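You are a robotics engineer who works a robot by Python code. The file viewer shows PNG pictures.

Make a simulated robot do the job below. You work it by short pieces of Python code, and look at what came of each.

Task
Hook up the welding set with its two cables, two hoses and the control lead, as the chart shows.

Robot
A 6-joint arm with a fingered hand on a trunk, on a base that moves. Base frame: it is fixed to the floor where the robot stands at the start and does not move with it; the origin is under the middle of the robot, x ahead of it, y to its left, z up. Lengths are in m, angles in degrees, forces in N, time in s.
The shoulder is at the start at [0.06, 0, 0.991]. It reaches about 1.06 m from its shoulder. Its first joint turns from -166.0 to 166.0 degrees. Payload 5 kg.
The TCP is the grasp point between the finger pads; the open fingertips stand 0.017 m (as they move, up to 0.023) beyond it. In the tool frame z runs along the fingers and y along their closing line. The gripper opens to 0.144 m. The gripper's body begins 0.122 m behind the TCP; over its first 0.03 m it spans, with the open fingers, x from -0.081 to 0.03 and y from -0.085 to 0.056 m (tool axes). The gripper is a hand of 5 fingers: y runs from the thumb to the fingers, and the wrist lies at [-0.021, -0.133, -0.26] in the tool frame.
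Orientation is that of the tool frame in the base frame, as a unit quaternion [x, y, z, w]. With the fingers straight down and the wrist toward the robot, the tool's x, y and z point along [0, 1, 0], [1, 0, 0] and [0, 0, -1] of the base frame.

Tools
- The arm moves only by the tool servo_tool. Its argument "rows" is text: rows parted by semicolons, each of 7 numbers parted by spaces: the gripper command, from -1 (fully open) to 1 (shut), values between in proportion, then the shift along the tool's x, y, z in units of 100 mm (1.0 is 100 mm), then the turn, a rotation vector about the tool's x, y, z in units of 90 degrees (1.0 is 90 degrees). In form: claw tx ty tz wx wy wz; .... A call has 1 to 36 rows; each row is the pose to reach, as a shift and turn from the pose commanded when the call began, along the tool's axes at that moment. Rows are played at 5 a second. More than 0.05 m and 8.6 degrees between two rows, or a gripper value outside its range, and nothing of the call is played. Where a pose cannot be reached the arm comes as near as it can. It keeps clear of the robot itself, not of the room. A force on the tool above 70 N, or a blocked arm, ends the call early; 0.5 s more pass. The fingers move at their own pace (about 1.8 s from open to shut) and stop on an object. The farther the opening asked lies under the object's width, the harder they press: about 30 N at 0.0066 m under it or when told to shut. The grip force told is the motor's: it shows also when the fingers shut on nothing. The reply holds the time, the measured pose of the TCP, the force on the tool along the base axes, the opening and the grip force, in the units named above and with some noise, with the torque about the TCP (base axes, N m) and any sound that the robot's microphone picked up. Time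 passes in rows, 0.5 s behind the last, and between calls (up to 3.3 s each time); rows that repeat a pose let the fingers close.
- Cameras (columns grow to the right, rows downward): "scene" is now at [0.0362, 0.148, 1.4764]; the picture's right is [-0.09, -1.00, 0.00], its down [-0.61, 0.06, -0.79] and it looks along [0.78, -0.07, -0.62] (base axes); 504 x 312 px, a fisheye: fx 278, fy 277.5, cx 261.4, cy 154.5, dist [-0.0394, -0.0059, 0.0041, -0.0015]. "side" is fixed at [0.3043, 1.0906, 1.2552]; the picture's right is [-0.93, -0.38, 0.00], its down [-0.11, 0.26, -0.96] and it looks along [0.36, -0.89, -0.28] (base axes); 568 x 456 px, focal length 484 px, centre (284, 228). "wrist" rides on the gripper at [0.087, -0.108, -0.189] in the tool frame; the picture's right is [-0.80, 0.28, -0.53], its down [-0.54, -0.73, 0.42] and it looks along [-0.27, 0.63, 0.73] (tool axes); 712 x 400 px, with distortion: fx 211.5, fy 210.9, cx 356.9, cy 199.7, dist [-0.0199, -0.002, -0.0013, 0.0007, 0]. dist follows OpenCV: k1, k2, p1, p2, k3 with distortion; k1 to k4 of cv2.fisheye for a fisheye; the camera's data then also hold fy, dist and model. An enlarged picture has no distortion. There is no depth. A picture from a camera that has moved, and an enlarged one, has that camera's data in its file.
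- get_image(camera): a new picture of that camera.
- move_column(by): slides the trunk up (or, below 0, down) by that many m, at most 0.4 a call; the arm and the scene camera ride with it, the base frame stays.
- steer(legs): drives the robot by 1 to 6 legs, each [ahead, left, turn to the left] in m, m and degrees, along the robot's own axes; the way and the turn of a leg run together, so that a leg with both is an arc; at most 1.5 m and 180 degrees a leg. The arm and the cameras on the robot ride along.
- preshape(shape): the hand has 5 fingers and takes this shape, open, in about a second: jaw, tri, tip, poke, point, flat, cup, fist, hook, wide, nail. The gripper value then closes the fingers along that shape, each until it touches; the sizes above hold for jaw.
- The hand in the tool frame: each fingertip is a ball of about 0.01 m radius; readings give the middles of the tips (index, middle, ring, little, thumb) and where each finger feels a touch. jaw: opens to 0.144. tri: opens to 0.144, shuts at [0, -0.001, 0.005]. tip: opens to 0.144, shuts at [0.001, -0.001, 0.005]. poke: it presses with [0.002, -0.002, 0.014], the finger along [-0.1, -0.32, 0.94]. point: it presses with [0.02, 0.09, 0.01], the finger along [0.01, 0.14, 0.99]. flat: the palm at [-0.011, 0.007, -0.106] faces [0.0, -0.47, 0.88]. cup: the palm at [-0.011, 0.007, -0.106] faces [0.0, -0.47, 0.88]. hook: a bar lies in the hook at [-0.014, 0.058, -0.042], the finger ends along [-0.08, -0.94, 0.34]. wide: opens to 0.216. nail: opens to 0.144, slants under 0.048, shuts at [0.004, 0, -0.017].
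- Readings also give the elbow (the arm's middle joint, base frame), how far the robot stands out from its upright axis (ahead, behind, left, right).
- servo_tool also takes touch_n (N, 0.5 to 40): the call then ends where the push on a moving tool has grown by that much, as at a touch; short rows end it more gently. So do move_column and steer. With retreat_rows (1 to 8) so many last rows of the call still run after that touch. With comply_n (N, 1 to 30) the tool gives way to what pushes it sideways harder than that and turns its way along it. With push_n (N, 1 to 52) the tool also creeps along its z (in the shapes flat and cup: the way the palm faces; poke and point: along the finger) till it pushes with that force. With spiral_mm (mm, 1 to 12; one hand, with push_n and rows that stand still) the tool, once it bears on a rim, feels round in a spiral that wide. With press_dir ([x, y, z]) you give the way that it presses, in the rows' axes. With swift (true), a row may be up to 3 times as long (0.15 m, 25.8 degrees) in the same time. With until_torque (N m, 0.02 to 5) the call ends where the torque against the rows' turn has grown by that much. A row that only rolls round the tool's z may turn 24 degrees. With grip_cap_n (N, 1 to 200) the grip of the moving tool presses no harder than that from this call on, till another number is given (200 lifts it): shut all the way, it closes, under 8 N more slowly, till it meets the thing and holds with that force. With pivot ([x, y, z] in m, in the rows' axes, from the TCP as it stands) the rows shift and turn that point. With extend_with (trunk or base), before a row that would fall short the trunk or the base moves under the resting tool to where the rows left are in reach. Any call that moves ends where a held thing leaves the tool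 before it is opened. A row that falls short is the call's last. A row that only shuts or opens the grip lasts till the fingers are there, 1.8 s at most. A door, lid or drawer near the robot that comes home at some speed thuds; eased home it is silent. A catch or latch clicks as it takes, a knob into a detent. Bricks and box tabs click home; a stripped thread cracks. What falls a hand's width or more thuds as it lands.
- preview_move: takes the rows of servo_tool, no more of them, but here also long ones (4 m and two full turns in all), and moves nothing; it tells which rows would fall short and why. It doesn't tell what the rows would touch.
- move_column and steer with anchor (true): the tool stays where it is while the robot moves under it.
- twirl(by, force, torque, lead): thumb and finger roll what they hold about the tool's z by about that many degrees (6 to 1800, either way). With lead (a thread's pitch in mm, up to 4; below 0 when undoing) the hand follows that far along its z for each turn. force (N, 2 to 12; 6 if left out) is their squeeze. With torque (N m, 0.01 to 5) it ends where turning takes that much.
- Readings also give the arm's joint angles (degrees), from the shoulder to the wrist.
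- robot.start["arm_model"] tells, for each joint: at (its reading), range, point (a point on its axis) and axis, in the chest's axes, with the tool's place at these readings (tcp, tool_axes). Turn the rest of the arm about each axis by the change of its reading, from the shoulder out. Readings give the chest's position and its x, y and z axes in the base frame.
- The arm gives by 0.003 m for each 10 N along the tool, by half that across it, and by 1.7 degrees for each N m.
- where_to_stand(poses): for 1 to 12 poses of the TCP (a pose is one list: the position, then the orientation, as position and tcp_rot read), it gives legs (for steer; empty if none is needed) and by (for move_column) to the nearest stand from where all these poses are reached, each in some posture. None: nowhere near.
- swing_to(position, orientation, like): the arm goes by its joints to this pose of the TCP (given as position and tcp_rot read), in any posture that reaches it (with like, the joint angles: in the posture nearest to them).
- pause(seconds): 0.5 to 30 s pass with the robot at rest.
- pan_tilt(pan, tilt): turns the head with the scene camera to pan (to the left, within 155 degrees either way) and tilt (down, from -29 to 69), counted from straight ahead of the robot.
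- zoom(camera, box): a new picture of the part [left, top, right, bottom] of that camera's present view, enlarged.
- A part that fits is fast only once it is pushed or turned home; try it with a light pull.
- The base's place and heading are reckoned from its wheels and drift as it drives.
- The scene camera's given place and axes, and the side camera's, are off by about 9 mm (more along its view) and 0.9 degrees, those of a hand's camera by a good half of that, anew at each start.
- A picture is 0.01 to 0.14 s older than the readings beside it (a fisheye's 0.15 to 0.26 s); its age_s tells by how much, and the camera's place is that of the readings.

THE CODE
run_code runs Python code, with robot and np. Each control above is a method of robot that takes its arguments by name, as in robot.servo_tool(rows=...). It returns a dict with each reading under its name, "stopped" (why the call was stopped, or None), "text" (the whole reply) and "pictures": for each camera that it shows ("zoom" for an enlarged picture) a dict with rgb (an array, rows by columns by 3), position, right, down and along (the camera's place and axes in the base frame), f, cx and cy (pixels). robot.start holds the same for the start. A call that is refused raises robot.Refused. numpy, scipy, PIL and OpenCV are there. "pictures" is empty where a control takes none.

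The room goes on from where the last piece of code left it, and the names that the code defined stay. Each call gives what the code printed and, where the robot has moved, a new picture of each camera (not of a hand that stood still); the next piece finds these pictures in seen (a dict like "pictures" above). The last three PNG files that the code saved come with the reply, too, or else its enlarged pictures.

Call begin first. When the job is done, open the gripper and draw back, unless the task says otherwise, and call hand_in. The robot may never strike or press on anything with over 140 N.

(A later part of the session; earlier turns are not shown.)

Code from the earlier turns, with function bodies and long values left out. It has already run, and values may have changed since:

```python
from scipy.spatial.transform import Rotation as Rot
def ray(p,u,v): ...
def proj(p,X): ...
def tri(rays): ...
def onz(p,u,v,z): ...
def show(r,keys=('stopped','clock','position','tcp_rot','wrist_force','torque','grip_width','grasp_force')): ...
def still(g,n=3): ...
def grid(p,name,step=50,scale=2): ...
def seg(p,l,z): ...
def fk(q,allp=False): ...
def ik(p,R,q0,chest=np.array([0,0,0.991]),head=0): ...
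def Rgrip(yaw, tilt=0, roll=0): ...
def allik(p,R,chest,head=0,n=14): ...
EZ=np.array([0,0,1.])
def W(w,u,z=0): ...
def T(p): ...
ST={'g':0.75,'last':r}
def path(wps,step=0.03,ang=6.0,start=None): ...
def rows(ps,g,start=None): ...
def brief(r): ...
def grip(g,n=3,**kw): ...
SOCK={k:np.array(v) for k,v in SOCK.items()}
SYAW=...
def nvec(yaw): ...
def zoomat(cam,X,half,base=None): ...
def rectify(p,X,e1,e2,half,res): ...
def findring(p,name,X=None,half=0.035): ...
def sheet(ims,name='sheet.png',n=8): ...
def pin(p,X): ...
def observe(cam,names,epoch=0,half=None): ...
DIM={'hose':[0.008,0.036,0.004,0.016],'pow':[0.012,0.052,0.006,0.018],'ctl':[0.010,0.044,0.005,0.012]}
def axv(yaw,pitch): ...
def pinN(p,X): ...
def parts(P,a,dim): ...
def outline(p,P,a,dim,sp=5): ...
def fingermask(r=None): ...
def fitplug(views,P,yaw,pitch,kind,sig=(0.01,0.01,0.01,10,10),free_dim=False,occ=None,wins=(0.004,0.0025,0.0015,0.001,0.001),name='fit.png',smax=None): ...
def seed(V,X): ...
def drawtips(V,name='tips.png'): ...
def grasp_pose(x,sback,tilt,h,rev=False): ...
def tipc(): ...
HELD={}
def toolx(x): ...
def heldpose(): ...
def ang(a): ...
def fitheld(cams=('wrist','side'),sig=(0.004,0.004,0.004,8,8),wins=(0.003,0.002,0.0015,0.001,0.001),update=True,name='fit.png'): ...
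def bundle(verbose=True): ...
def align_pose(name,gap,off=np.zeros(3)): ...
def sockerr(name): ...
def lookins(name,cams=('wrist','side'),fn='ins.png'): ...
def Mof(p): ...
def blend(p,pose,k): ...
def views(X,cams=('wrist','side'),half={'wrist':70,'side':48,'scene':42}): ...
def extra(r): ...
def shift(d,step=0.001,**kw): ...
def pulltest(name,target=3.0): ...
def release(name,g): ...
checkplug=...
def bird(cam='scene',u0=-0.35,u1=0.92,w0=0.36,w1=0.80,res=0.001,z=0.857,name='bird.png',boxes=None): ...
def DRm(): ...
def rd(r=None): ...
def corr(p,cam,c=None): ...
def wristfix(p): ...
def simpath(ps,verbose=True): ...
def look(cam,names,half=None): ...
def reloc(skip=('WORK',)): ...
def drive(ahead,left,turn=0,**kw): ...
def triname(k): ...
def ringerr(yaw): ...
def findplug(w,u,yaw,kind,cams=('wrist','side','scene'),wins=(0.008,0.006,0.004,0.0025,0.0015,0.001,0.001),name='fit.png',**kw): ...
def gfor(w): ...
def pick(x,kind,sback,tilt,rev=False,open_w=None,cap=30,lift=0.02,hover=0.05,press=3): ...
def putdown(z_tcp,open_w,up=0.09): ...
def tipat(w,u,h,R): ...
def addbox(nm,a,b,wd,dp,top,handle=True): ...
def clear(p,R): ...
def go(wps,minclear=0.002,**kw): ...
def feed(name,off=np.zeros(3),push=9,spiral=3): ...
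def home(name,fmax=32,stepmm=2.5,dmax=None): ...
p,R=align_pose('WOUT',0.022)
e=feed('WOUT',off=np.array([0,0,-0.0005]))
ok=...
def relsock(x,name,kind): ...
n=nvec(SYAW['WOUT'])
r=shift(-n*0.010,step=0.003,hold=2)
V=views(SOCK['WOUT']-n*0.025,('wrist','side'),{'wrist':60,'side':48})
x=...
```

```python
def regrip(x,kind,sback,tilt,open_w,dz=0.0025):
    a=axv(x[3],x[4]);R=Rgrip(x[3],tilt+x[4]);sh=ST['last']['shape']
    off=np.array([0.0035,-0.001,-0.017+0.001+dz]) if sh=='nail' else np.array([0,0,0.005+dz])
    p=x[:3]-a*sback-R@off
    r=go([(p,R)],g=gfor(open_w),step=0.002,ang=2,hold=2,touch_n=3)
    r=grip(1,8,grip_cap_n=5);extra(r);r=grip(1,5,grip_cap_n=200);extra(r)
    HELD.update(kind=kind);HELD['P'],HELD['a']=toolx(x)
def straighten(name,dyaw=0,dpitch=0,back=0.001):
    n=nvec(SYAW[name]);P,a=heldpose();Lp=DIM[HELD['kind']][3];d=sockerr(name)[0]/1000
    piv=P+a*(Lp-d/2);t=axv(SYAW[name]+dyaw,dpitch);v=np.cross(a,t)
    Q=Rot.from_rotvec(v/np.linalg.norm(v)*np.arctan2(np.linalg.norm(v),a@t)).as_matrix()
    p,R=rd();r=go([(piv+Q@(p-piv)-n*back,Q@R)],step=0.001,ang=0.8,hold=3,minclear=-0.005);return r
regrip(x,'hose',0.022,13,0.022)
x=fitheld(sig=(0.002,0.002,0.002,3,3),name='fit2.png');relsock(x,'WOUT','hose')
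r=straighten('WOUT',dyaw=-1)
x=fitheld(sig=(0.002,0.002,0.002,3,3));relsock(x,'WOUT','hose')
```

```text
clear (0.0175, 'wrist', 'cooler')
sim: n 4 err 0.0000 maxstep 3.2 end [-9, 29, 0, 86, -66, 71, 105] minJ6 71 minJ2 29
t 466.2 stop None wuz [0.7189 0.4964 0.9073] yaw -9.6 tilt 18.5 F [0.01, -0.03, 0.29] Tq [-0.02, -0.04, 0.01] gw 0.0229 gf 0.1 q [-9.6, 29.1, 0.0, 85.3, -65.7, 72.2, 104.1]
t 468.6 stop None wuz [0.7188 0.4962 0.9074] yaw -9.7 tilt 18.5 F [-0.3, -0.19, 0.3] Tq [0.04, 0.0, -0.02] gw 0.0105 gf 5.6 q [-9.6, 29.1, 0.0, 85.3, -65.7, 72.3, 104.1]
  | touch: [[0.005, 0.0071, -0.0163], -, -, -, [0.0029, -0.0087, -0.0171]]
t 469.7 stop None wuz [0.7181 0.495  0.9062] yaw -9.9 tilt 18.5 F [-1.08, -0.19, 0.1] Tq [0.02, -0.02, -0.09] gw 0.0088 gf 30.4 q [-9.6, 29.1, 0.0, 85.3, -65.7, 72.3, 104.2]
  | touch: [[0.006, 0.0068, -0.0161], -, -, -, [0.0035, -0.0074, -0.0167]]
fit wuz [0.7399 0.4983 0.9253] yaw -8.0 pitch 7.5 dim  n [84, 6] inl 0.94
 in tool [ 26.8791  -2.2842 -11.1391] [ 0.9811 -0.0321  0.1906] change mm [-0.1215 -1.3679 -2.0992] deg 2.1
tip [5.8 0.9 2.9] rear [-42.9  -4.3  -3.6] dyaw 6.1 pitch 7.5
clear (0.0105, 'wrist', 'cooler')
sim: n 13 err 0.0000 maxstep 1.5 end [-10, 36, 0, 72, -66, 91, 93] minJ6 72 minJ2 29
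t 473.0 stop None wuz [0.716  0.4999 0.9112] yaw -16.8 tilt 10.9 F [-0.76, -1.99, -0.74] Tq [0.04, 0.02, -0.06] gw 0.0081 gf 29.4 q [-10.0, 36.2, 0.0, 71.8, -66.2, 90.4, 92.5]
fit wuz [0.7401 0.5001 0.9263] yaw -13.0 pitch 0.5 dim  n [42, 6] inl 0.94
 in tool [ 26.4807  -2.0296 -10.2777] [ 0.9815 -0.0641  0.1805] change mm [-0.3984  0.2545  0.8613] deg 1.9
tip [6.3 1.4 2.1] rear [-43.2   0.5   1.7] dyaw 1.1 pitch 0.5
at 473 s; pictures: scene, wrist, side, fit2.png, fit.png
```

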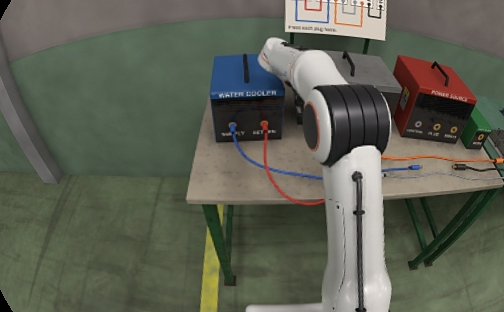

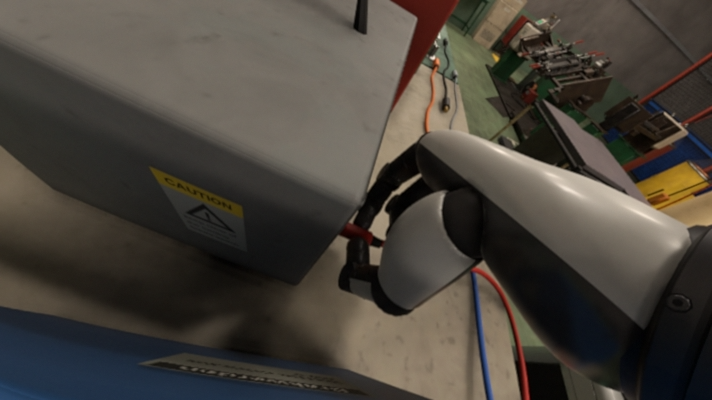

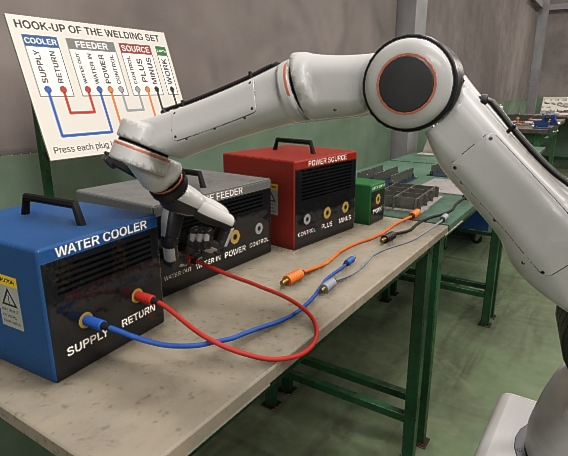

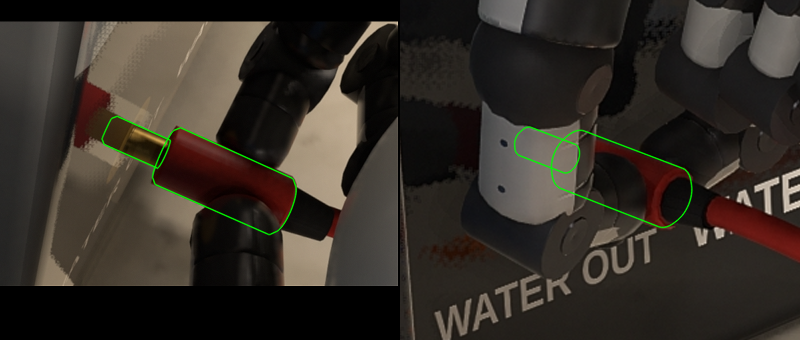

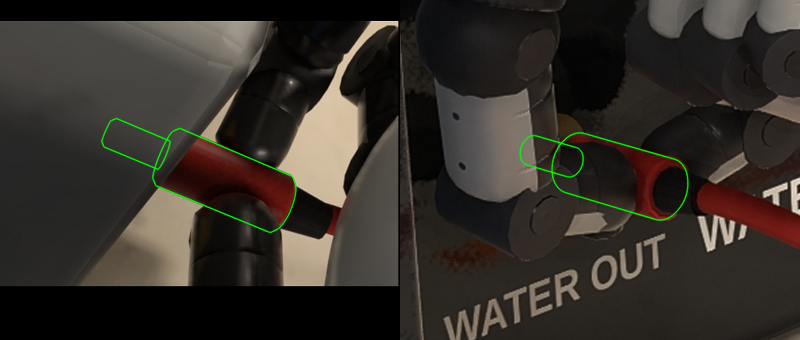

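```python
def home(name,fmax=32,stepmm=2.5,dmax=None,early=13):
    n=nvec(SYAW[name]);Lp=DIM[HELD['kind']][3]*1000;dmax=dmax or Lp+6
    F=np.array(ST['last'].get('mean force',[0,0,0]));Fl=F-(F@n)*n
    for i in range(16):
        lat=np.clip(Fl*0.00012,-0.0004,0.0004) if np.linalg.norm(Fl)>1.5 else np.zeros(3)
        r=shift(n*stepmm/1000+lat,step=0.0006,hold=3,quiet=True,minclear=-0.01)
        F=np.array(r['mean force']);f=F@n;Fl=F-f*n;e=sockerr(name);hd=r.get('heard')
        print('  f %.1f lat %s pos %s tq %s gf %s %s'%(f,np.round(Fl,1),np.round(e,1),r['torque'],r['grasp_force'],hd or ''))
        if hd or 'heard' in r['text']: return True
        if -f>early and e[0]<Lp*0.6: print('caught early');return False
        if -f>fmax or e[0]>dmax or r['stopped'] or np.linalg.norm(r['torque'])>0.7: return False
    return False
ok=home('WOUT');print(ok)
V=lookins('WOUT')
```

```text
f -4.5 lat [-0.5 -2.  -1.1] pos [ 7.5 -0.3  1.2] tq [0.02, -0.08, -0.01] gf 30.1 
  f -6.4 lat [-0.5 -2.1 -0.9] pos [9.5 1.2 1.3] tq [0.06, -0.12, -0.07] gf 29.8 
  f -10.1 lat [-0.3 -1.2 -0.8] pos [9.6 0.7 1.5] tq [0.0, -0.16, 0.02] gf 29.8 
  f -15.3 lat [-0.5 -2.1 -0.7] pos [11.5  0.8  0.9] tq [-0.07, -0.25, -0.03] gf 29.7 
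  f -14.2 lat [-0.9 -3.6 -0. ] pos [14.1 -0.9  1.1] tq [0.03, -0.26, -0.14] gf 30.3 
  f -14.6 lat [-0.9 -3.4 -0.8] pos [17.  -0.6  1.1] tq [-0.03, -0.3, -0.1] gf 29.7 snap
True
tip vs socket (in,left,up) mm [16.9593 -0.5878  1.129 ]
at 483 s; pictures: scene, wrist, side, ins.png
```

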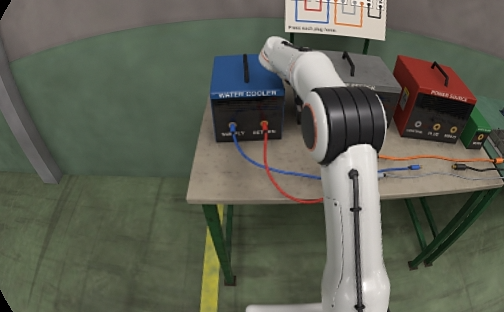

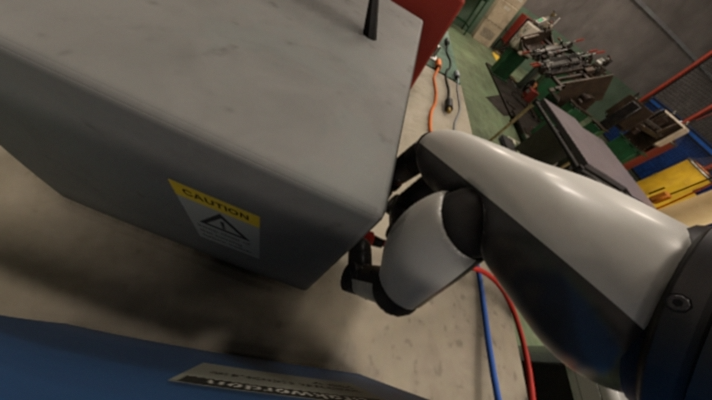

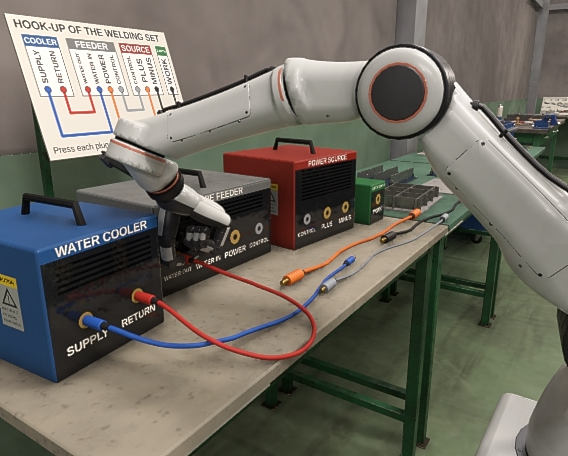

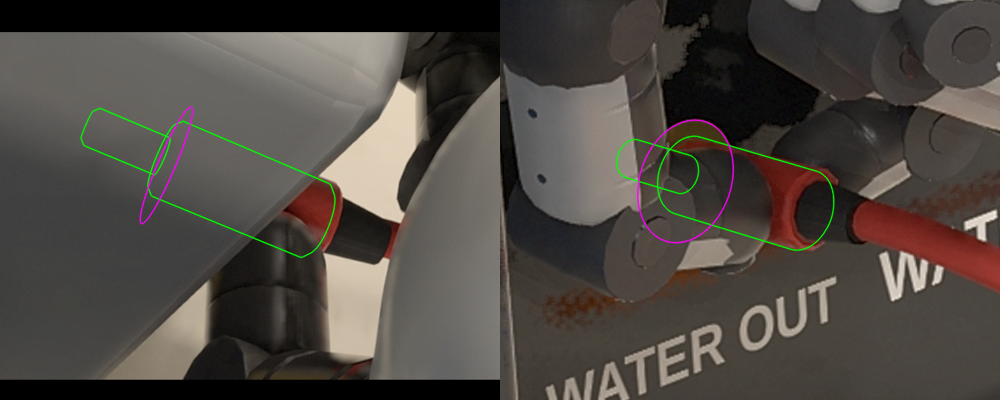

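```python
f=pulltest('WOUT')
if f>2:
    r=release('WOUT',0.6)
    r=go([(W(0.63,0.42,1.02),Rgrip(-5,15))])
    V=checkplug('WOUT','hose')
    b=bird('side',u0=-0.2,u1=0.9,z=0.856)
```

```text
axial -6.1 depth 15.8 
  axial 2.1 depth 15.6 
  axial 3.6 depth 15.4 
t 490.2 stop None wuz [0.7245 0.4988 0.91  ] yaw -16.8 tilt 10.9 F [0.45, -0.44, -0.09] Tq [-0.01, -0.02, 0.0] gw 0.03 gf 0.0 q [-9.8, 37.8, 0.0, 69.3, -66.5, 91.1, 91.4]
clear (0.0173, 'thumbbase', 'feeder')
sim: n 8 err 0.0000 maxstep 0.9 end [-10, 31, 0, 72, -68, 96, 87] minJ6 91 minJ2 31
t 492.3 stop None wuz [0.6927 0.4988 0.9708] yaw -16.7 tilt 10.9 F [0.7, -0.1, 0.2] Tq [0.03, 0.02, -0.01] gw 0.03 gf 0.1 q [-10.3, 30.3, 0.0, 72.6, -67.8, 95.7, 87.2]
clear (0.0452, 'thumbMCP', 'cooler')
sim: n 4 err 0.0000 maxstep 7.1 end [-2, 10, 0, 95, -61, 74, 84] minJ6 74 minJ2 10
t 493.7 stop None wuz [0.6305 0.4207 1.0195] yaw -4.7 tilt 15.1 F [1.2, -0.8, -0.3] Tq [-0.04, 0.0, 0.0] gw 0.03 gf 0.1 q [-1.8, 9.5, 0.0, 95.4, -61.2, 73.7, 83.7]
fit wuz [0.7496 0.4988 0.9243] yaw -14.8 pitch -2.3 dim  n [98, 57] inl 0.88
WOUT body face vs panel mm 0.3
at 494 s; pictures: scene, wrist, side, fit.png, bird.png
```

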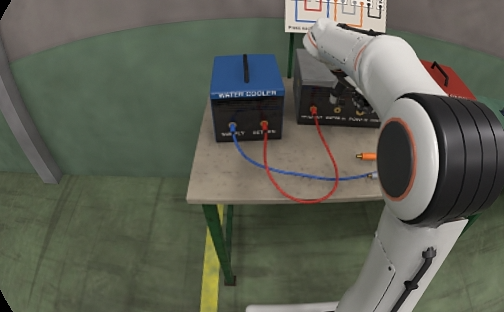

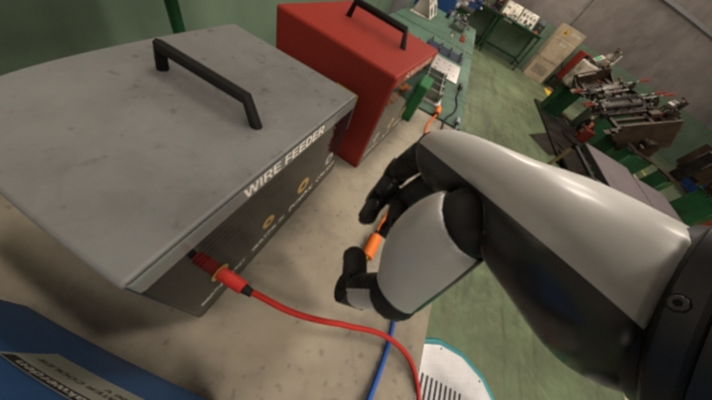

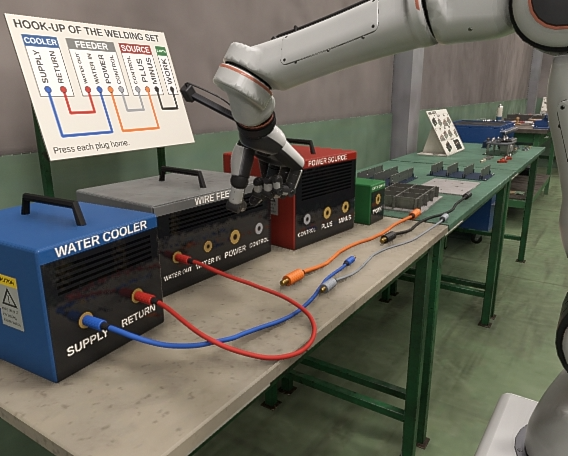

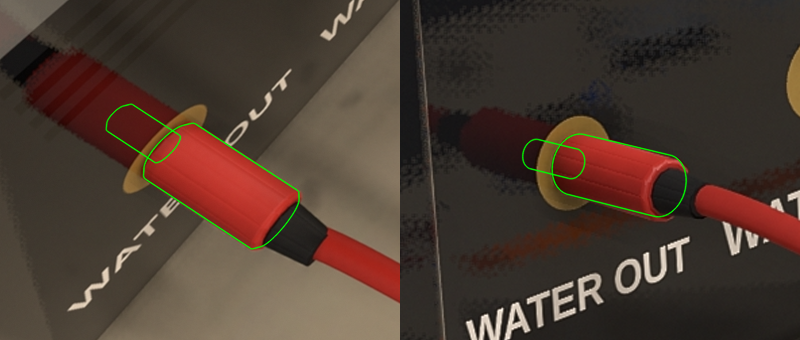

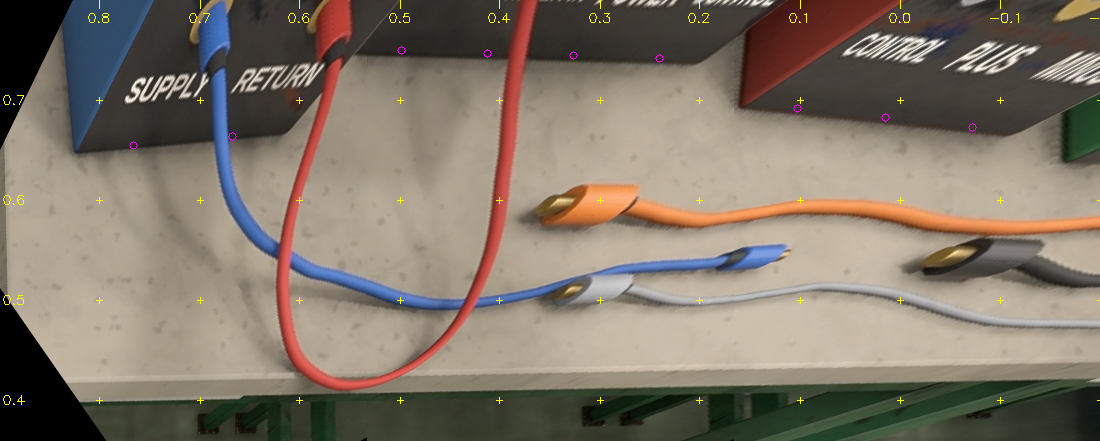

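```python
r=go([(W(0.56,0.30,1.02),Rgrip(-50,14)),(W(0.53,0.21,0.93),Rgrip(-100,15))],g=gfor(0.026))
xb=findplug(0.541,0.137,-99,'hose',cams=('wrist','side'),wins=(0.005,0.003,0.002,0.0015,0.001,0.001))
for t in(12,15,18): print(t,clear(*grasp_pose(xb,0.022,t,0.011)))
```

```text
clear (0.0686, 'cam', 'source')
sim: n 17 err 0.0000 maxstep 4.3 end [19, 42, 0, 61, -78, 137, 110] minJ6 74 minJ2 10
t 497.9 stop None wuz [0.5301 0.2099 0.9295] yaw -100.2 tilt 15.0 F [-0.4, -0.5, 0.2] Tq [0.01, 0.0, -0.01] gw 0.0258 gf 0.1 q [19.1, 42.0, 0.0, 60.6, -77.9, 137.6, 110.1]
fit wuz [0.5407 0.1408 0.858 ] yaw -98.8 pitch 0.3 dim  n [97, 43] inl 0.9
12 (0.012, 'cam', 'source')
15 (0.0137, 'cam', 'source')
18 (0.0155, 'cam', 'source')
at 498 s; pictures: scene, wrist, side, fit.png
```

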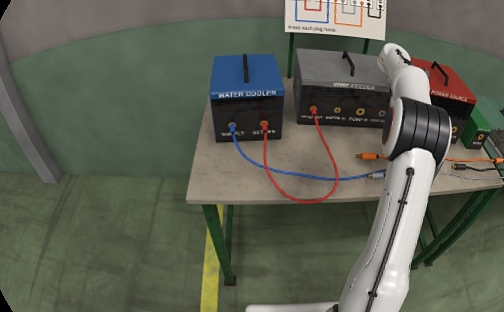

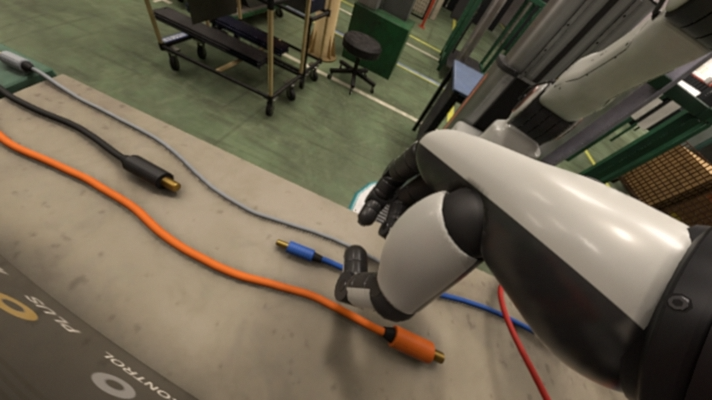

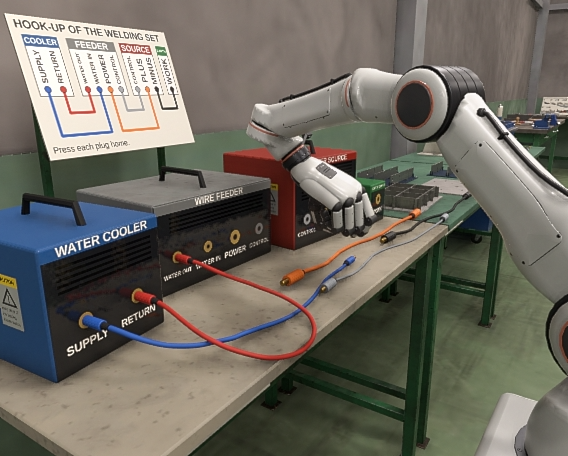

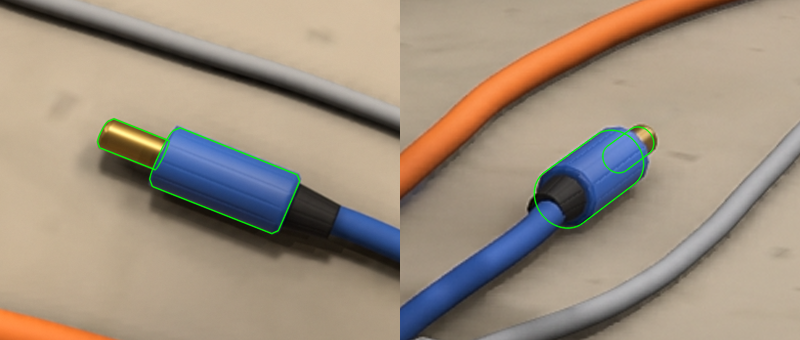

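```python
r=pick(xb,'hose',0.0225,16,open_w=0.024,cap=200,hover=0.04)
x=fitheld(wins=(0.004,0.003,0.002,0.0015,0.001),cams=('wrist',),sig=(0.003,0.0015,0.002,5,5))
```

```text
t 504.2 stop None wuz [0.5382 0.1625 0.8464] yaw -99.2 tilt 16.1 F [0.11, -0.08, 1.82] Tq [0.01, -0.06, -0.01] gw 0.0251 gf 0.1 q [22.1, 49.5, 0.0, 59.7, -70.6, 123.5, 119.4]
t 507.0 stop None wuz [0.5382 0.1622 0.8464] yaw -99.2 tilt 16.0 F [0.02, -0.63, 2.9] Tq [-0.02, -0.04, -0.02] gw 0.0097 gf 4.4 q [22.1, 49.4, 0.0, 59.9, -70.6, 123.5, 119.3]
  | touch: [[0.0023, 0.0065, -0.0124], -, -, -, [0.0037, -0.0091, -0.0148]]
t 508.8 stop None wuz [0.5385 0.1616 0.8485] yaw -99.1 tilt 15.9 F [-0.05, -0.01, -0.39] Tq [-0.05, -0.01, 0.02] gw 0.0052 gf 29.8 q [22.2, 49.3, 0.0, 59.8, -70.9, 123.9, 118.9]
  | touch: [[0.0031, 0.0061, -0.0097], -, -, -, [0.0042, -0.0081, -0.0103]]
clear (0.0162, 'cam', 'source')
t 510.0 stop None wuz [0.5386 0.1623 0.87  ] yaw -99.1 tilt 15.9 F [0.0, 0.3, 1.0] Tq [0.03, -0.02, -0.01] gw 0.0047 gf 30.1 q [22.1, 48.3, 0.0, 58.6, -73.0, 127.1, 115.9]
  | touch: [[0.002, 0.0059, -0.0098], -, -, -, [0.0039, -0.0085, -0.0092]]
fit wuz [0.5432 0.1403 0.884 ] yaw -97.8 pitch 2.1 dim  n [83] inl 0.99
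 in tool [25.2335 -3.3312 -7.3266] [ 0.9707 -0.022   0.2392] change mm [ 1.4426 -1.9778 -2.0924] deg 2.1
at 510 s; pictures: scene, wrist, side, fit.png
```

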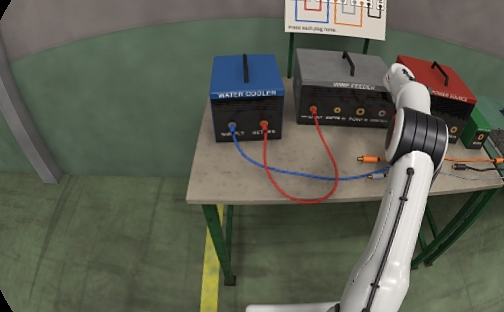

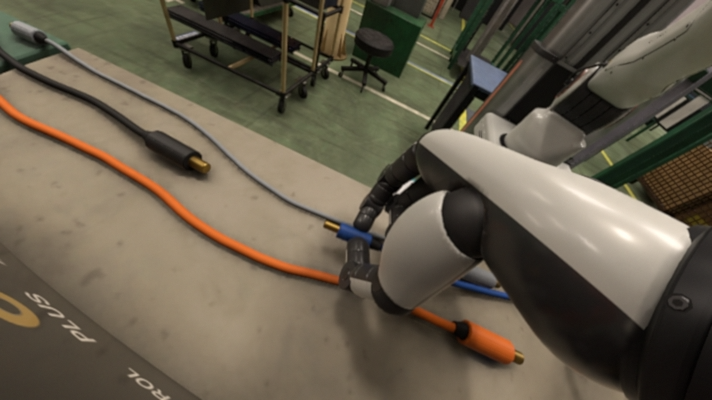

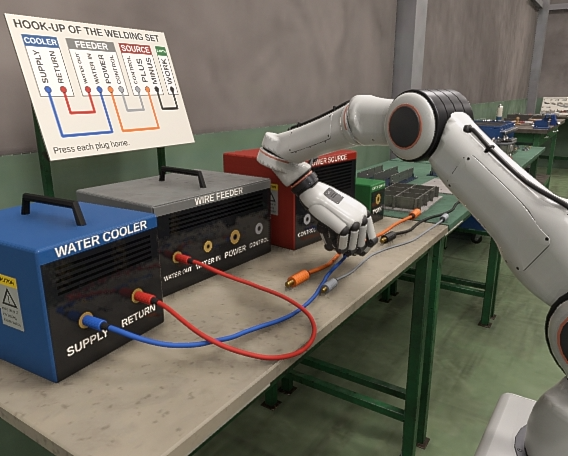

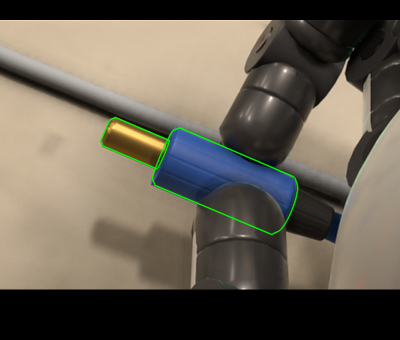

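```python
r=go([(W(0.538,0.175,0.93),Rgrip(-97,15)),(W(0.575,0.26,0.94),Rgrip(-70,15)),(W(0.63,0.35,0.93),Rgrip(-35,14)),(W(0.665,0.40,0.913),Rgrip(-16,14))],step=0.008,ang=3);extra(r)
ims=look('wrist',['WIN','POWER']);reloc()
x=fitheld(sig=(0.002,0.002,0.002,5,5))
```

```text
clear (0.0271, 'cam', 'source')
sim: n 42 err 0.0000 maxstep 2.2 end [-2, 24, 0, 91, -65, 74, 99] minJ6 74 minJ2 24
t 519.5 stop None wuz [0.664  0.4003 0.9134] yaw -15.5 tilt 13.9 F [-0.4, -1.3, -0.2] Tq [0.0, -0.01, -0.01] gw 0.0047 gf 29.8 q [-1.2, 23.6, 0.0, 91.4, -64.0, 73.3, 98.5]
  | touch: [[0.0024, 0.0059, -0.0102], -, -, -, [0.0032, -0.0085, -0.0104]]
drift deg -0.48 [0.0044 0.0079 0.    ] res [('s', 'RETURN', 0.6), ('s', 'WOUT', 0.6), ('s', 'WIN', 0.4), ('s', 'POWER', 0.4), ('s', 'FCTRL', 0.2), ('w', 'RETURN', 0.3), ('w', 'WOUT', 0.3), ('w', 'WIN', 0.6), ('w', 'RETURN', 1.6), ('w', 'RETURN', 0.2), ('w', 'WOUT', 0.2), ('w', 'WIN', 0.2), ('w', 'POWER', 0.4), ('w', 'WOUT', 0.5), ('w', 'WIN', 0.4), ('w', 'WIN', 0.2), ('w', 'POWER', 0.3)]
fit wuz [0.6866 0.4013 0.9244] yaw -14.0 pitch 1.1 dim  n [82, 9] inl 0.95
 in tool [24.5526 -2.1473 -5.2215] [ 0.9745 -0.0252  0.223 ] change mm [-0.6809  1.184   2.1051] deg 1.0
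at 519 s; pictures: scene, wrist, side, fit.png
```

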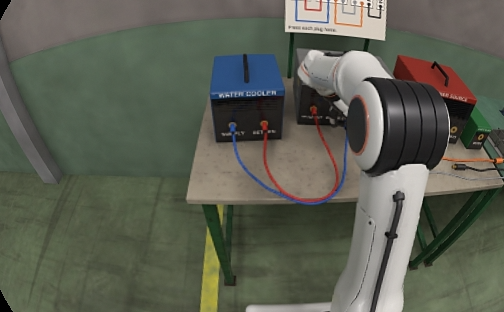

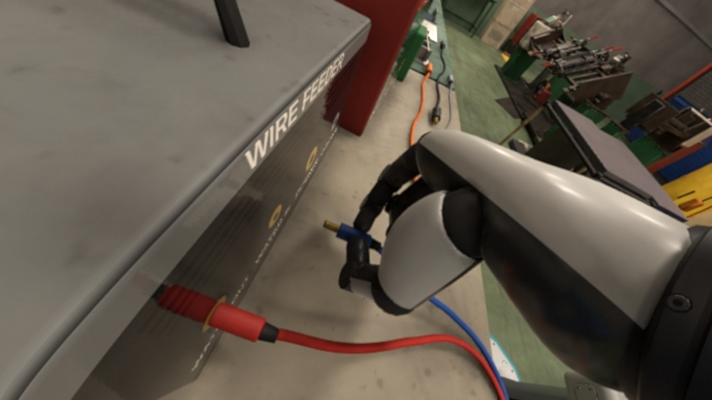

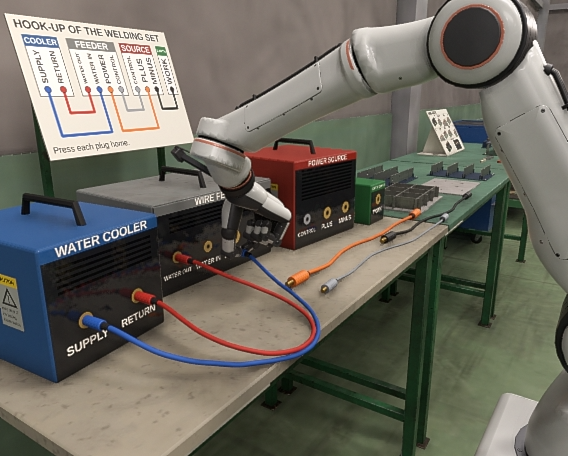

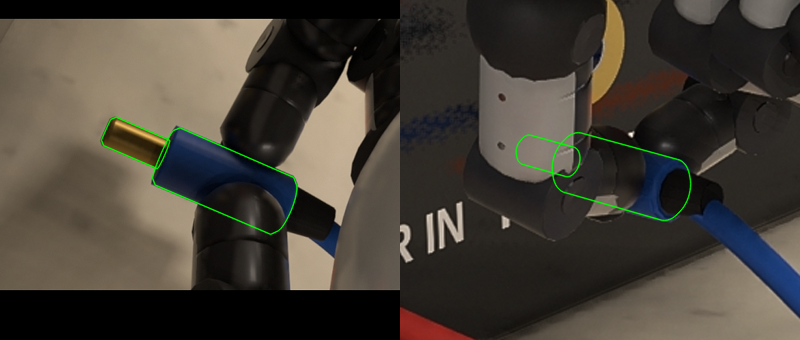

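```python
p,R=align_pose('WIN',0.022);r=go([(p,R)],step=0.008,hold=2)
x=fitheld(sig=(0.0012,0.0012,0.0012,2,2),name=None)
e=feed('WIN',off=np.array([0,0,0.0]))
ok=False
if e[0]>4: ok=home('WIN')
print(ok)
V=lookins('WIN')
```

```text
clear (0.0474, 'thumbIP', 'feeder')
sim: n 4 err 0.0000 maxstep 1.7 end [-3, 28, 0, 85, -65, 78, 96] minJ6 73 minJ2 24
t 521.5 stop None wuz [0.6872 0.4125 0.9134] yaw -15.6 tilt 13.2 F [-0.13, 0.31, -0.41] Tq [-0.04, 0.0, 0.02] gw 0.0048 gf 29.7 q [-2.5, 27.7, 0.0, 85.0, -64.5, 77.3, 96.0]
fit wuz [0.7102 0.4128 0.9233] yaw -15.4 pitch -1.5 dim  n [84, 11] inl 0.95
 in tool [24.5597 -1.5194 -4.4624] [ 0.9672 -0.0045  0.2538] change mm [0.0071 0.6279 0.7591] deg 2.2
before [-3.0961  0.3178  0.2639] clear (0.0302, 'thumbIP', 'feeder')
t 526.4 stop stopped in row 12: the force on the tool changed by as much as was asked; the commanded pose now lies on the row's line, as far along as the tool got wuz [0.7126 0.4115 0.9132] yaw -14.2 tilt 14.9 F [-2.0, -0.4, -1.2] Tq [-0.02, -0.03, 0.03] gw 0.0049 gf 29.6 q [-2.2, 30.3, 0.0, 81.5, -64.3, 75.2, 96.0]
fed [ 3.7775 -0.5344 -0.6234] [-2.0, -0.4, -1.2]
t 530.8 stop stopped in row 4: it sank and bears again, or is held from two sides; the commanded pose is now the measured one wuz [0.7205 0.4111 0.914 ] yaw -12.9 tilt 16.5 F [-4.42, 1.79, -0.88] Tq [-0.02, 0.01, 0.03] gw 0.0048 gf 30.0 q [-2.2, 30.2, 0.0, 82.2, -64.9, 72.8, 97.9]
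  | touch: [[0.0013, 0.0055, -0.0111], -, -, -, [0.0028, -0.0085, -0.0093]]
  | the tool went since the first touch: [0.0065, -0.0017, 0.0003]
spiral [11.2757  0.0494  1.2075]
  f -10.3 lat [0.3 1.1 0.3] pos [11.9 -0.5  1.1] tq [-0.08, -0.07, 0.03] gf 30.0 
  f -13.4 lat [0.1 0.5 0.4] pos [12.2  0.2  1.3] tq [-0.02, -0.16, 0.03] gf 30.5 
  f -17.1 lat [-0.1 -0.4  0.8] pos [14.2 -0.1  1.6] tq [-0.02, -0.17, -0.07] gf 29.8 
  f -20.8 lat [0.1 0.3 0.6] pos [15.7 -0.5  2. ] tq [-0.06, -0.22, -0.05] gf 30.3 
  f -18.8 lat [0.1 0.5 0.2] pos [18.1  0.2  1.7] tq [-0.05, -0.22, -0.12] gf 30.1 
  f -21.2 lat [0.5 2.  1.9] pos [20.  -0.3  1.8] tq [-0.1, -0.24, -0.13] gf 29.8 snap
True
tip vs socket (in,left,up) mm [19.9817 -0.2903  1.7581]
at 541 s; pictures: scene, wrist, side, ins.png
```

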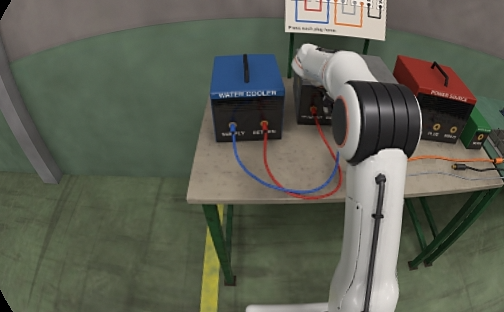

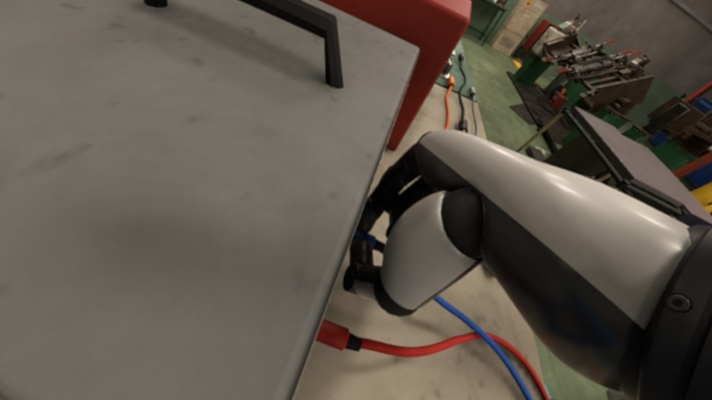

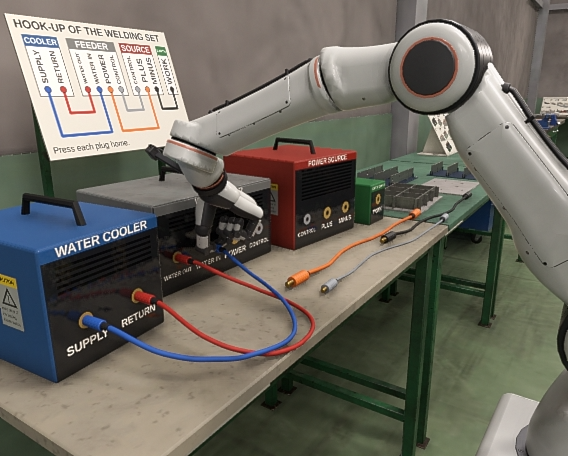

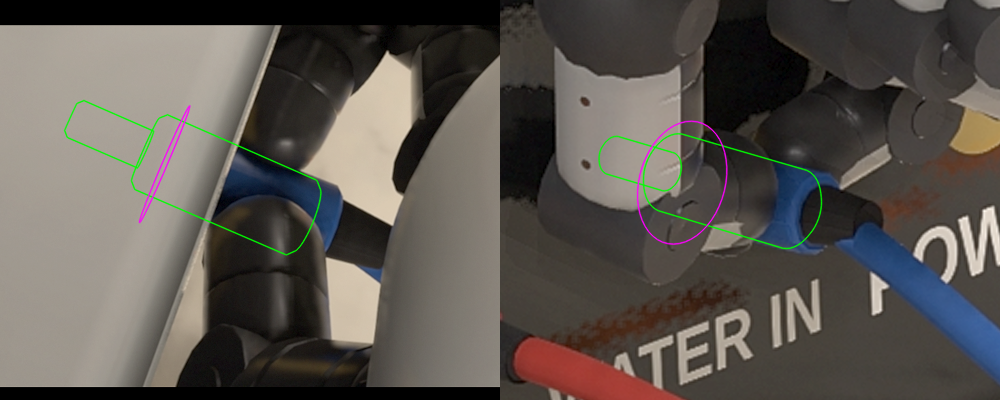

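```python
f=pulltest('WIN')
if f>2:
    r=release('WIN',0.64)
    r=go([(W(0.62,0.33,1.02),Rgrip(0,15))])
    V=checkplug('WIN','hose')
    b=bird('side',u0=-0.45,u1=0.85,z=0.856)
```

```text
axial -11.6 depth 19.8 
  axial -3.5 depth 19.6 
  axial 2.3 depth 18.2 
  axial 6.6 depth 17.5 
t 549.1 stop None wuz [0.7267 0.4112 0.9151] yaw -12.9 tilt 16.4 F [0.34, -0.39, 0.29] Tq [-0.02, 0.01, 0.03] gw 0.0259 gf 0.0 q [-2.2, 31.3, 0.0, 80.3, -64.8, 73.4, 97.0]
clear (0.0191, 'thumbIP', 'feeder')
sim: n 8 err 0.0000 maxstep 1.0 end [-2, 24, 0, 83, -65, 78, 92] minJ6 73 minJ2 24
t 551.1 stop None wuz [0.696  0.4127 0.974 ] yaw -12.9 tilt 16.5 F [-0.8, -0.5, 0.3] Tq [-0.02, 0.05, -0.02] gw 0.0259 gf 0.0 q [-2.4, 23.6, 0.0, 83.4, -64.7, 77.7, 92.1]
clear (0.0523, 'ixDIP', 'feeder')
sim: n 5 err 0.0000 maxstep 5.0 end [10, 8, 0, 98, -54, 61, 74] minJ6 61 minJ2 8
t 552.7 stop None wuz [0.6196 0.3292 1.0207] yaw -0.0 tilt 15.1 F [-0.1, -0.3, -0.4] Tq [0.01, 0.02, 0.0] gw 0.0259 gf 0.2 q [9.9, 7.5, 0.0, 97.7, -53.5, 61.4, 73.2]
fit wuz [0.7476 0.4117 0.9242] yaw -13.2 pitch 0.6 dim  n [82, 55] inl 0.89
WIN body face vs panel mm 0.6
at 553 s; pictures: scene, wrist, side, fit.png, bird.png
```

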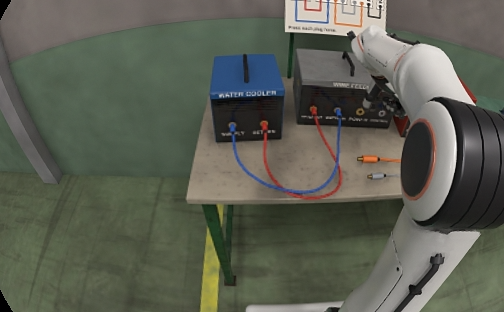

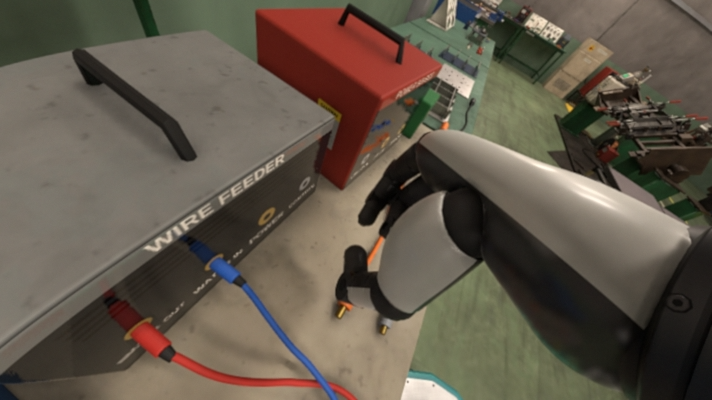

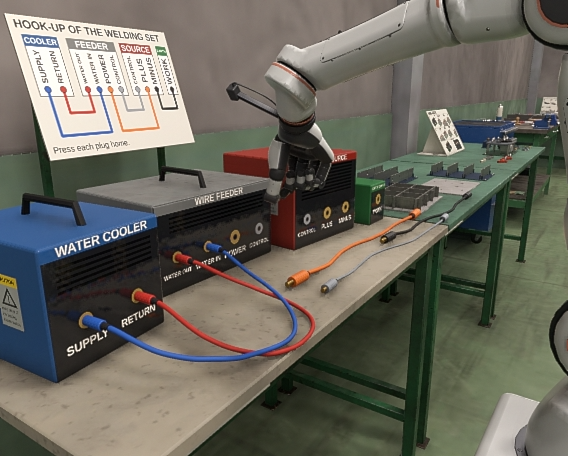

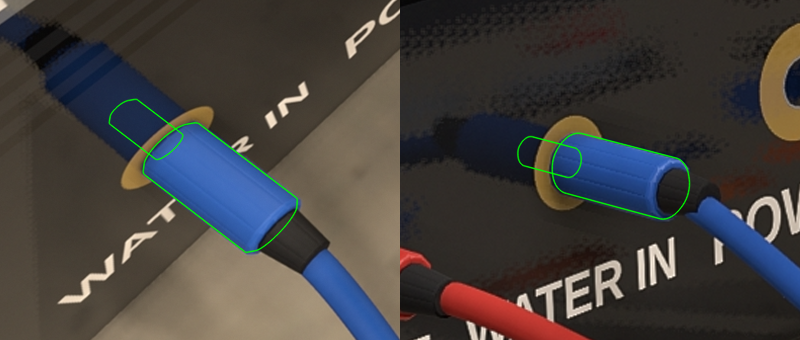

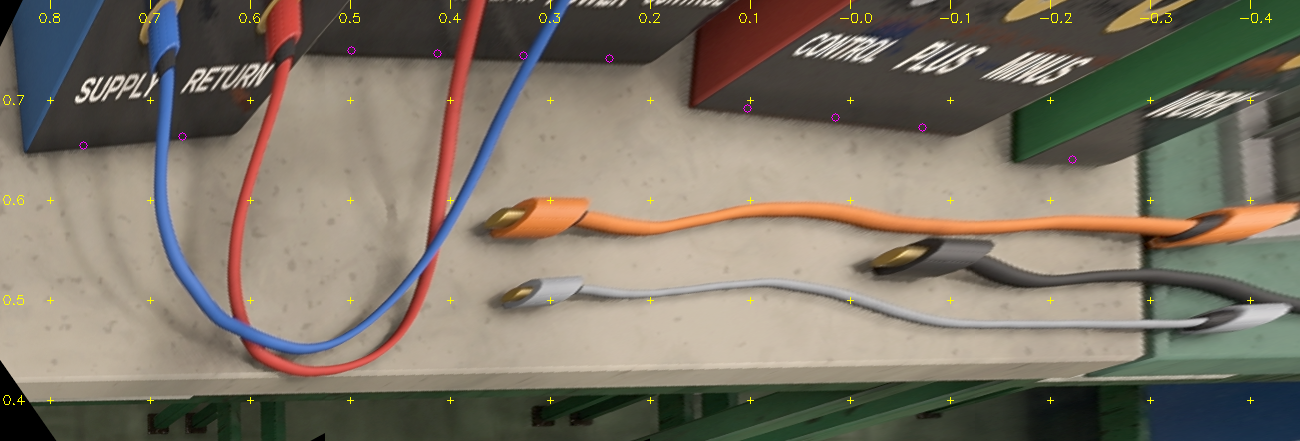

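```python
r=go([(W(0.54,0.40,1.06),Rgrip(78,5))])
r=drive(0.015,-0.31)
ims=look('scene',['POWER','FCTRL','SCTRL','PLUS','MINUS'])+look('wrist',['POWER','FCTRL','SCTRL']);reloc()
r=go([(W(0.52,0.25,0.95),Rgrip(78,12))]);ims+=look('wrist',['POWER','FCTRL']);reloc()
xg=findplug(0.505,0.338,78,'ctl',wins=(0.005,0.003,0.002,0.0015,0.001,0.001))
```

```text
clear (0.11, 'ixDIP', 'feeder')
sim: n 14 err 0.0000 maxstep 10.7 end [24, -5, 0, 104, 8, 58, -48] minJ6 43 minJ2 -5
t 555.8 stop None wuz [0.5397 0.399  1.0614] yaw 78.0 tilt 4.8 F [-0.9, 0.2, -0.8] Tq [0.02, 0.0, -0.01] gw 0.0259 gf 0.1 q [23.7, -4.7, 0.0, 104.1, 8.2, 58.3, -48.7]
t 558.0 stop None wuz [0.5525 0.0867 1.0603] yaw 77.6 tilt 5.0 F [-0.2, -0.1, 0.4] Tq [-0.04, 0.02, -0.02] gw 0.0259 gf 0.0 q [23.7, -4.5, 0.0, 103.9, 8.1, 58.5, -48.5]
base wu [-0.0239  0.2139  0.    ] -12.1
drift deg -0.25 [0.0064 0.0064 0.    ] res [('s', 'POWER', 1.4), ('s', 'FCTRL', 1.6), ('s', 'SCTRL', 1.5), ('s', 'PLUS', 2.2), ('s', 'MINUS', 1.5), ('w', 'POWER', 0.1), ('w', 'FCTRL', 0.2), ('w', 'SCTRL', 0.4)]
clear (0.0836, 'ixPIP', 'source')
sim: n 7 err 0.0000 maxstep 4.2 end [7, -11, 0, 128, 19, 35, -32] minJ6 35 minJ2 -11
t 560.6 stop None wuz [0.5207 0.2498 0.9495] yaw 77.9 tilt 12.2 F [-0.1, 0.0, 0.4] Tq [-0.01, 0.02, 0.0] gw 0.0259 gf 0.1 q [6.5, -11.2, 0.0, 127.4, 19.2, 35.4, -32.1]
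drift deg -0.18 [0.0063 0.0056 0.    ] res [('s', 'POWER', 1.5), ('s', 'FCTRL', 1.7), ('s', 'SCTRL', 1.6), ('s', 'PLUS', 2.2), ('s', 'MINUS', 1.6), ('w', 'POWER', 0.2), ('w', 'FCTRL', 0.1), ('w', 'SCTRL', 0.4), ('w', 'POWER', 0.3), ('w', 'FCTRL', 0.3)]
fit wuz [0.4998 0.3378 0.8609] yaw 81.0 pitch -1.1 dim  n [106, 52, 50] inl 0.91
at 561 s; pictures: scene, wrist, side, fit.png
```

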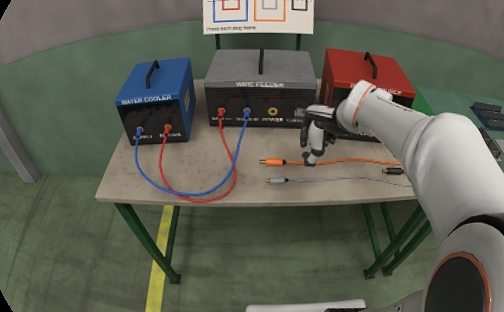

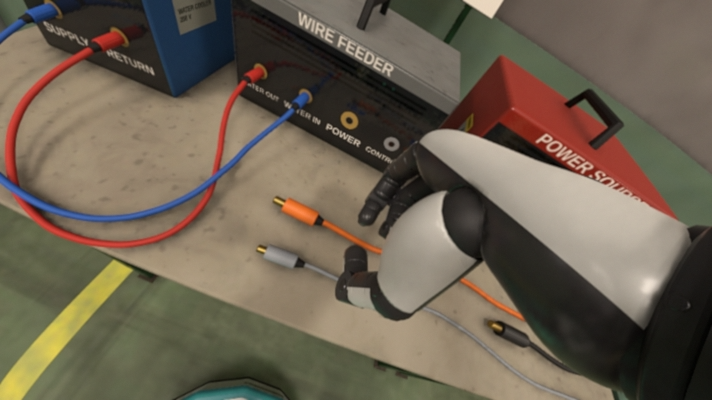

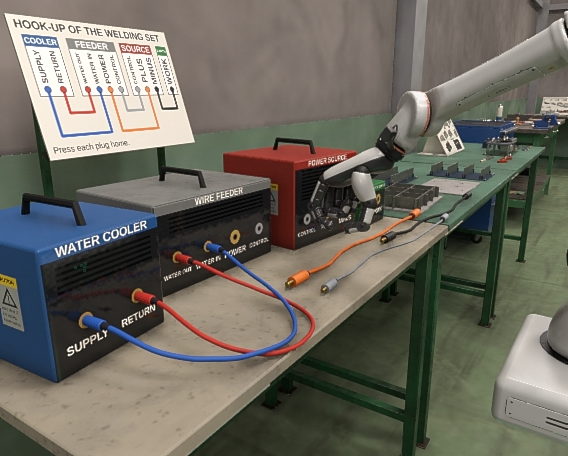

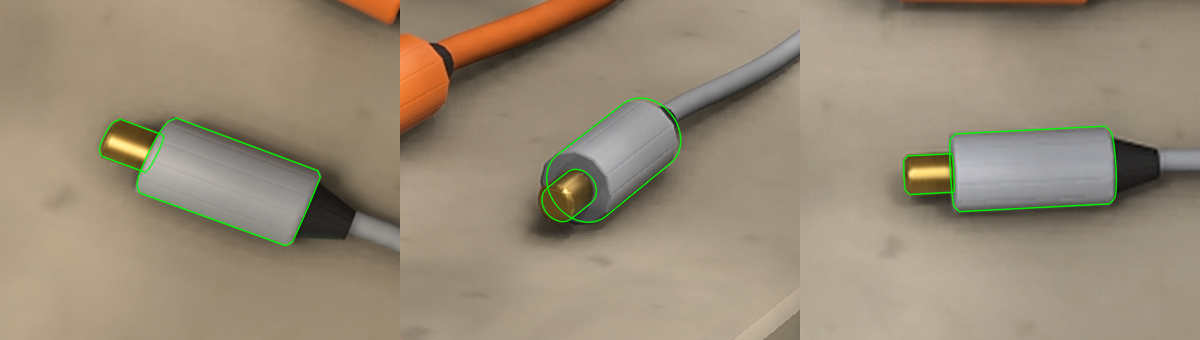

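```python
def pick2(x,kind,sback,tilt,h,open_w=None,hover=0.045,lift=0.02,rev=False):
    ow=open_w or 2*DIM[kind][0]+0.010;g=gfor(ow)
    p,R=grasp_pose(x,sback,tilt,h,rev)
    r=go([(p+[0,0,hover],R)],g=g,hold=4,quiet=True)
    r=go([(p+[0,0,0.008],R)],step=0.012,hold=2,quiet=True,touch_n=6)
    if not r['stopped']: r=go([(p,R)],step=0.002,hold=2,touch_n=4);extra(r)
    r=grip(1,9,grip_cap_n=5);extra(r)
    HELD.update(kind=kind);HELD['P'],HELD['a']=toolx(x)
    r=grip(1,6,grip_cap_n=200);extra(r)
    if lift: r=shift([0,0,lift],step=0.005);extra(r)
    return r
r=pick2(xg,'ctl',0.025,14,0.0162)
x=fitheld(wins=(0.003,0.002,0.0015,0.001),sig=(0.003,0.002,0.002,5,5))
```

```text
clear (0.1571, 'palm', 'source')
sim: n 4 err 0.0000 maxstep 1.4 end [-1, -5, 0, 138, 48, 18, -49] minJ6 18 minJ2 -6
t 565.9 stop None wuz [0.5018 0.3132 0.8485] yaw 80.7 tilt 14.3 F [0.0, -0.09, 0.18] Tq [0.03, 0.01, -0.03] gw 0.0282 gf 0.1 q [-1.5, -4.6, 0.0, 137.5, 48.8, 17.9, -49.5]
t 568.6 stop None wuz [0.5018 0.3133 0.8485] yaw 80.7 tilt 14.3 F [-0.18, -0.18, 0.11] Tq [0.0, 0.01, 0.01] gw 0.0123 gf 5.2 q [-1.5, -4.7, 0.0, 137.5, 48.8, 17.9, -49.5]
  | touch: [[0.0029, 0.0078, -0.013], -, -, -, [0.0031, -0.0114, -0.0137]]
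t 569.9 stop None wuz [0.5018 0.3133 0.8486] yaw 80.7 tilt 14.3 F [-0.12, 0.0, 0.12] Tq [0.02, 0.04, 0.0] gw 0.0097 gf 29.9 q [-1.5, -4.7, 0.0, 137.5, 48.8, 17.9, -49.5]
  | touch: [[0.0028, 0.008, -0.0106], -, -, -, [0.0046, -0.0116, -0.0107]]
clear (0.1568, 'palm', 'source')
t 571.2 stop None wuz [0.5017 0.3137 0.8684] yaw 80.7 tilt 14.2 F [-0.7, 0.1, -0.7] Tq [0.0, 0.01, -0.03] gw 0.0097 gf 30.6 q [-1.6, -6.9, 0.0, 136.5, 39.6, 20.3, -41.1]
  | touch: [[0.0022, 0.0074, -0.0104], -, -, -, [0.0045, -0.0114, -0.0109]]
fit wuz [0.4976 0.3384 0.8794] yaw 81.6 pitch -1.2 dim  n [87, 22] inl 0.88
 in tool [26.8315 -2.6481 -4.5849] [ 0.9638 -0.0158  0.2662] change mm [ 0.0378 -2.0422  1.3987] deg 0.6
at 572 s; pictures: scene, wrist, side, fit.png
```

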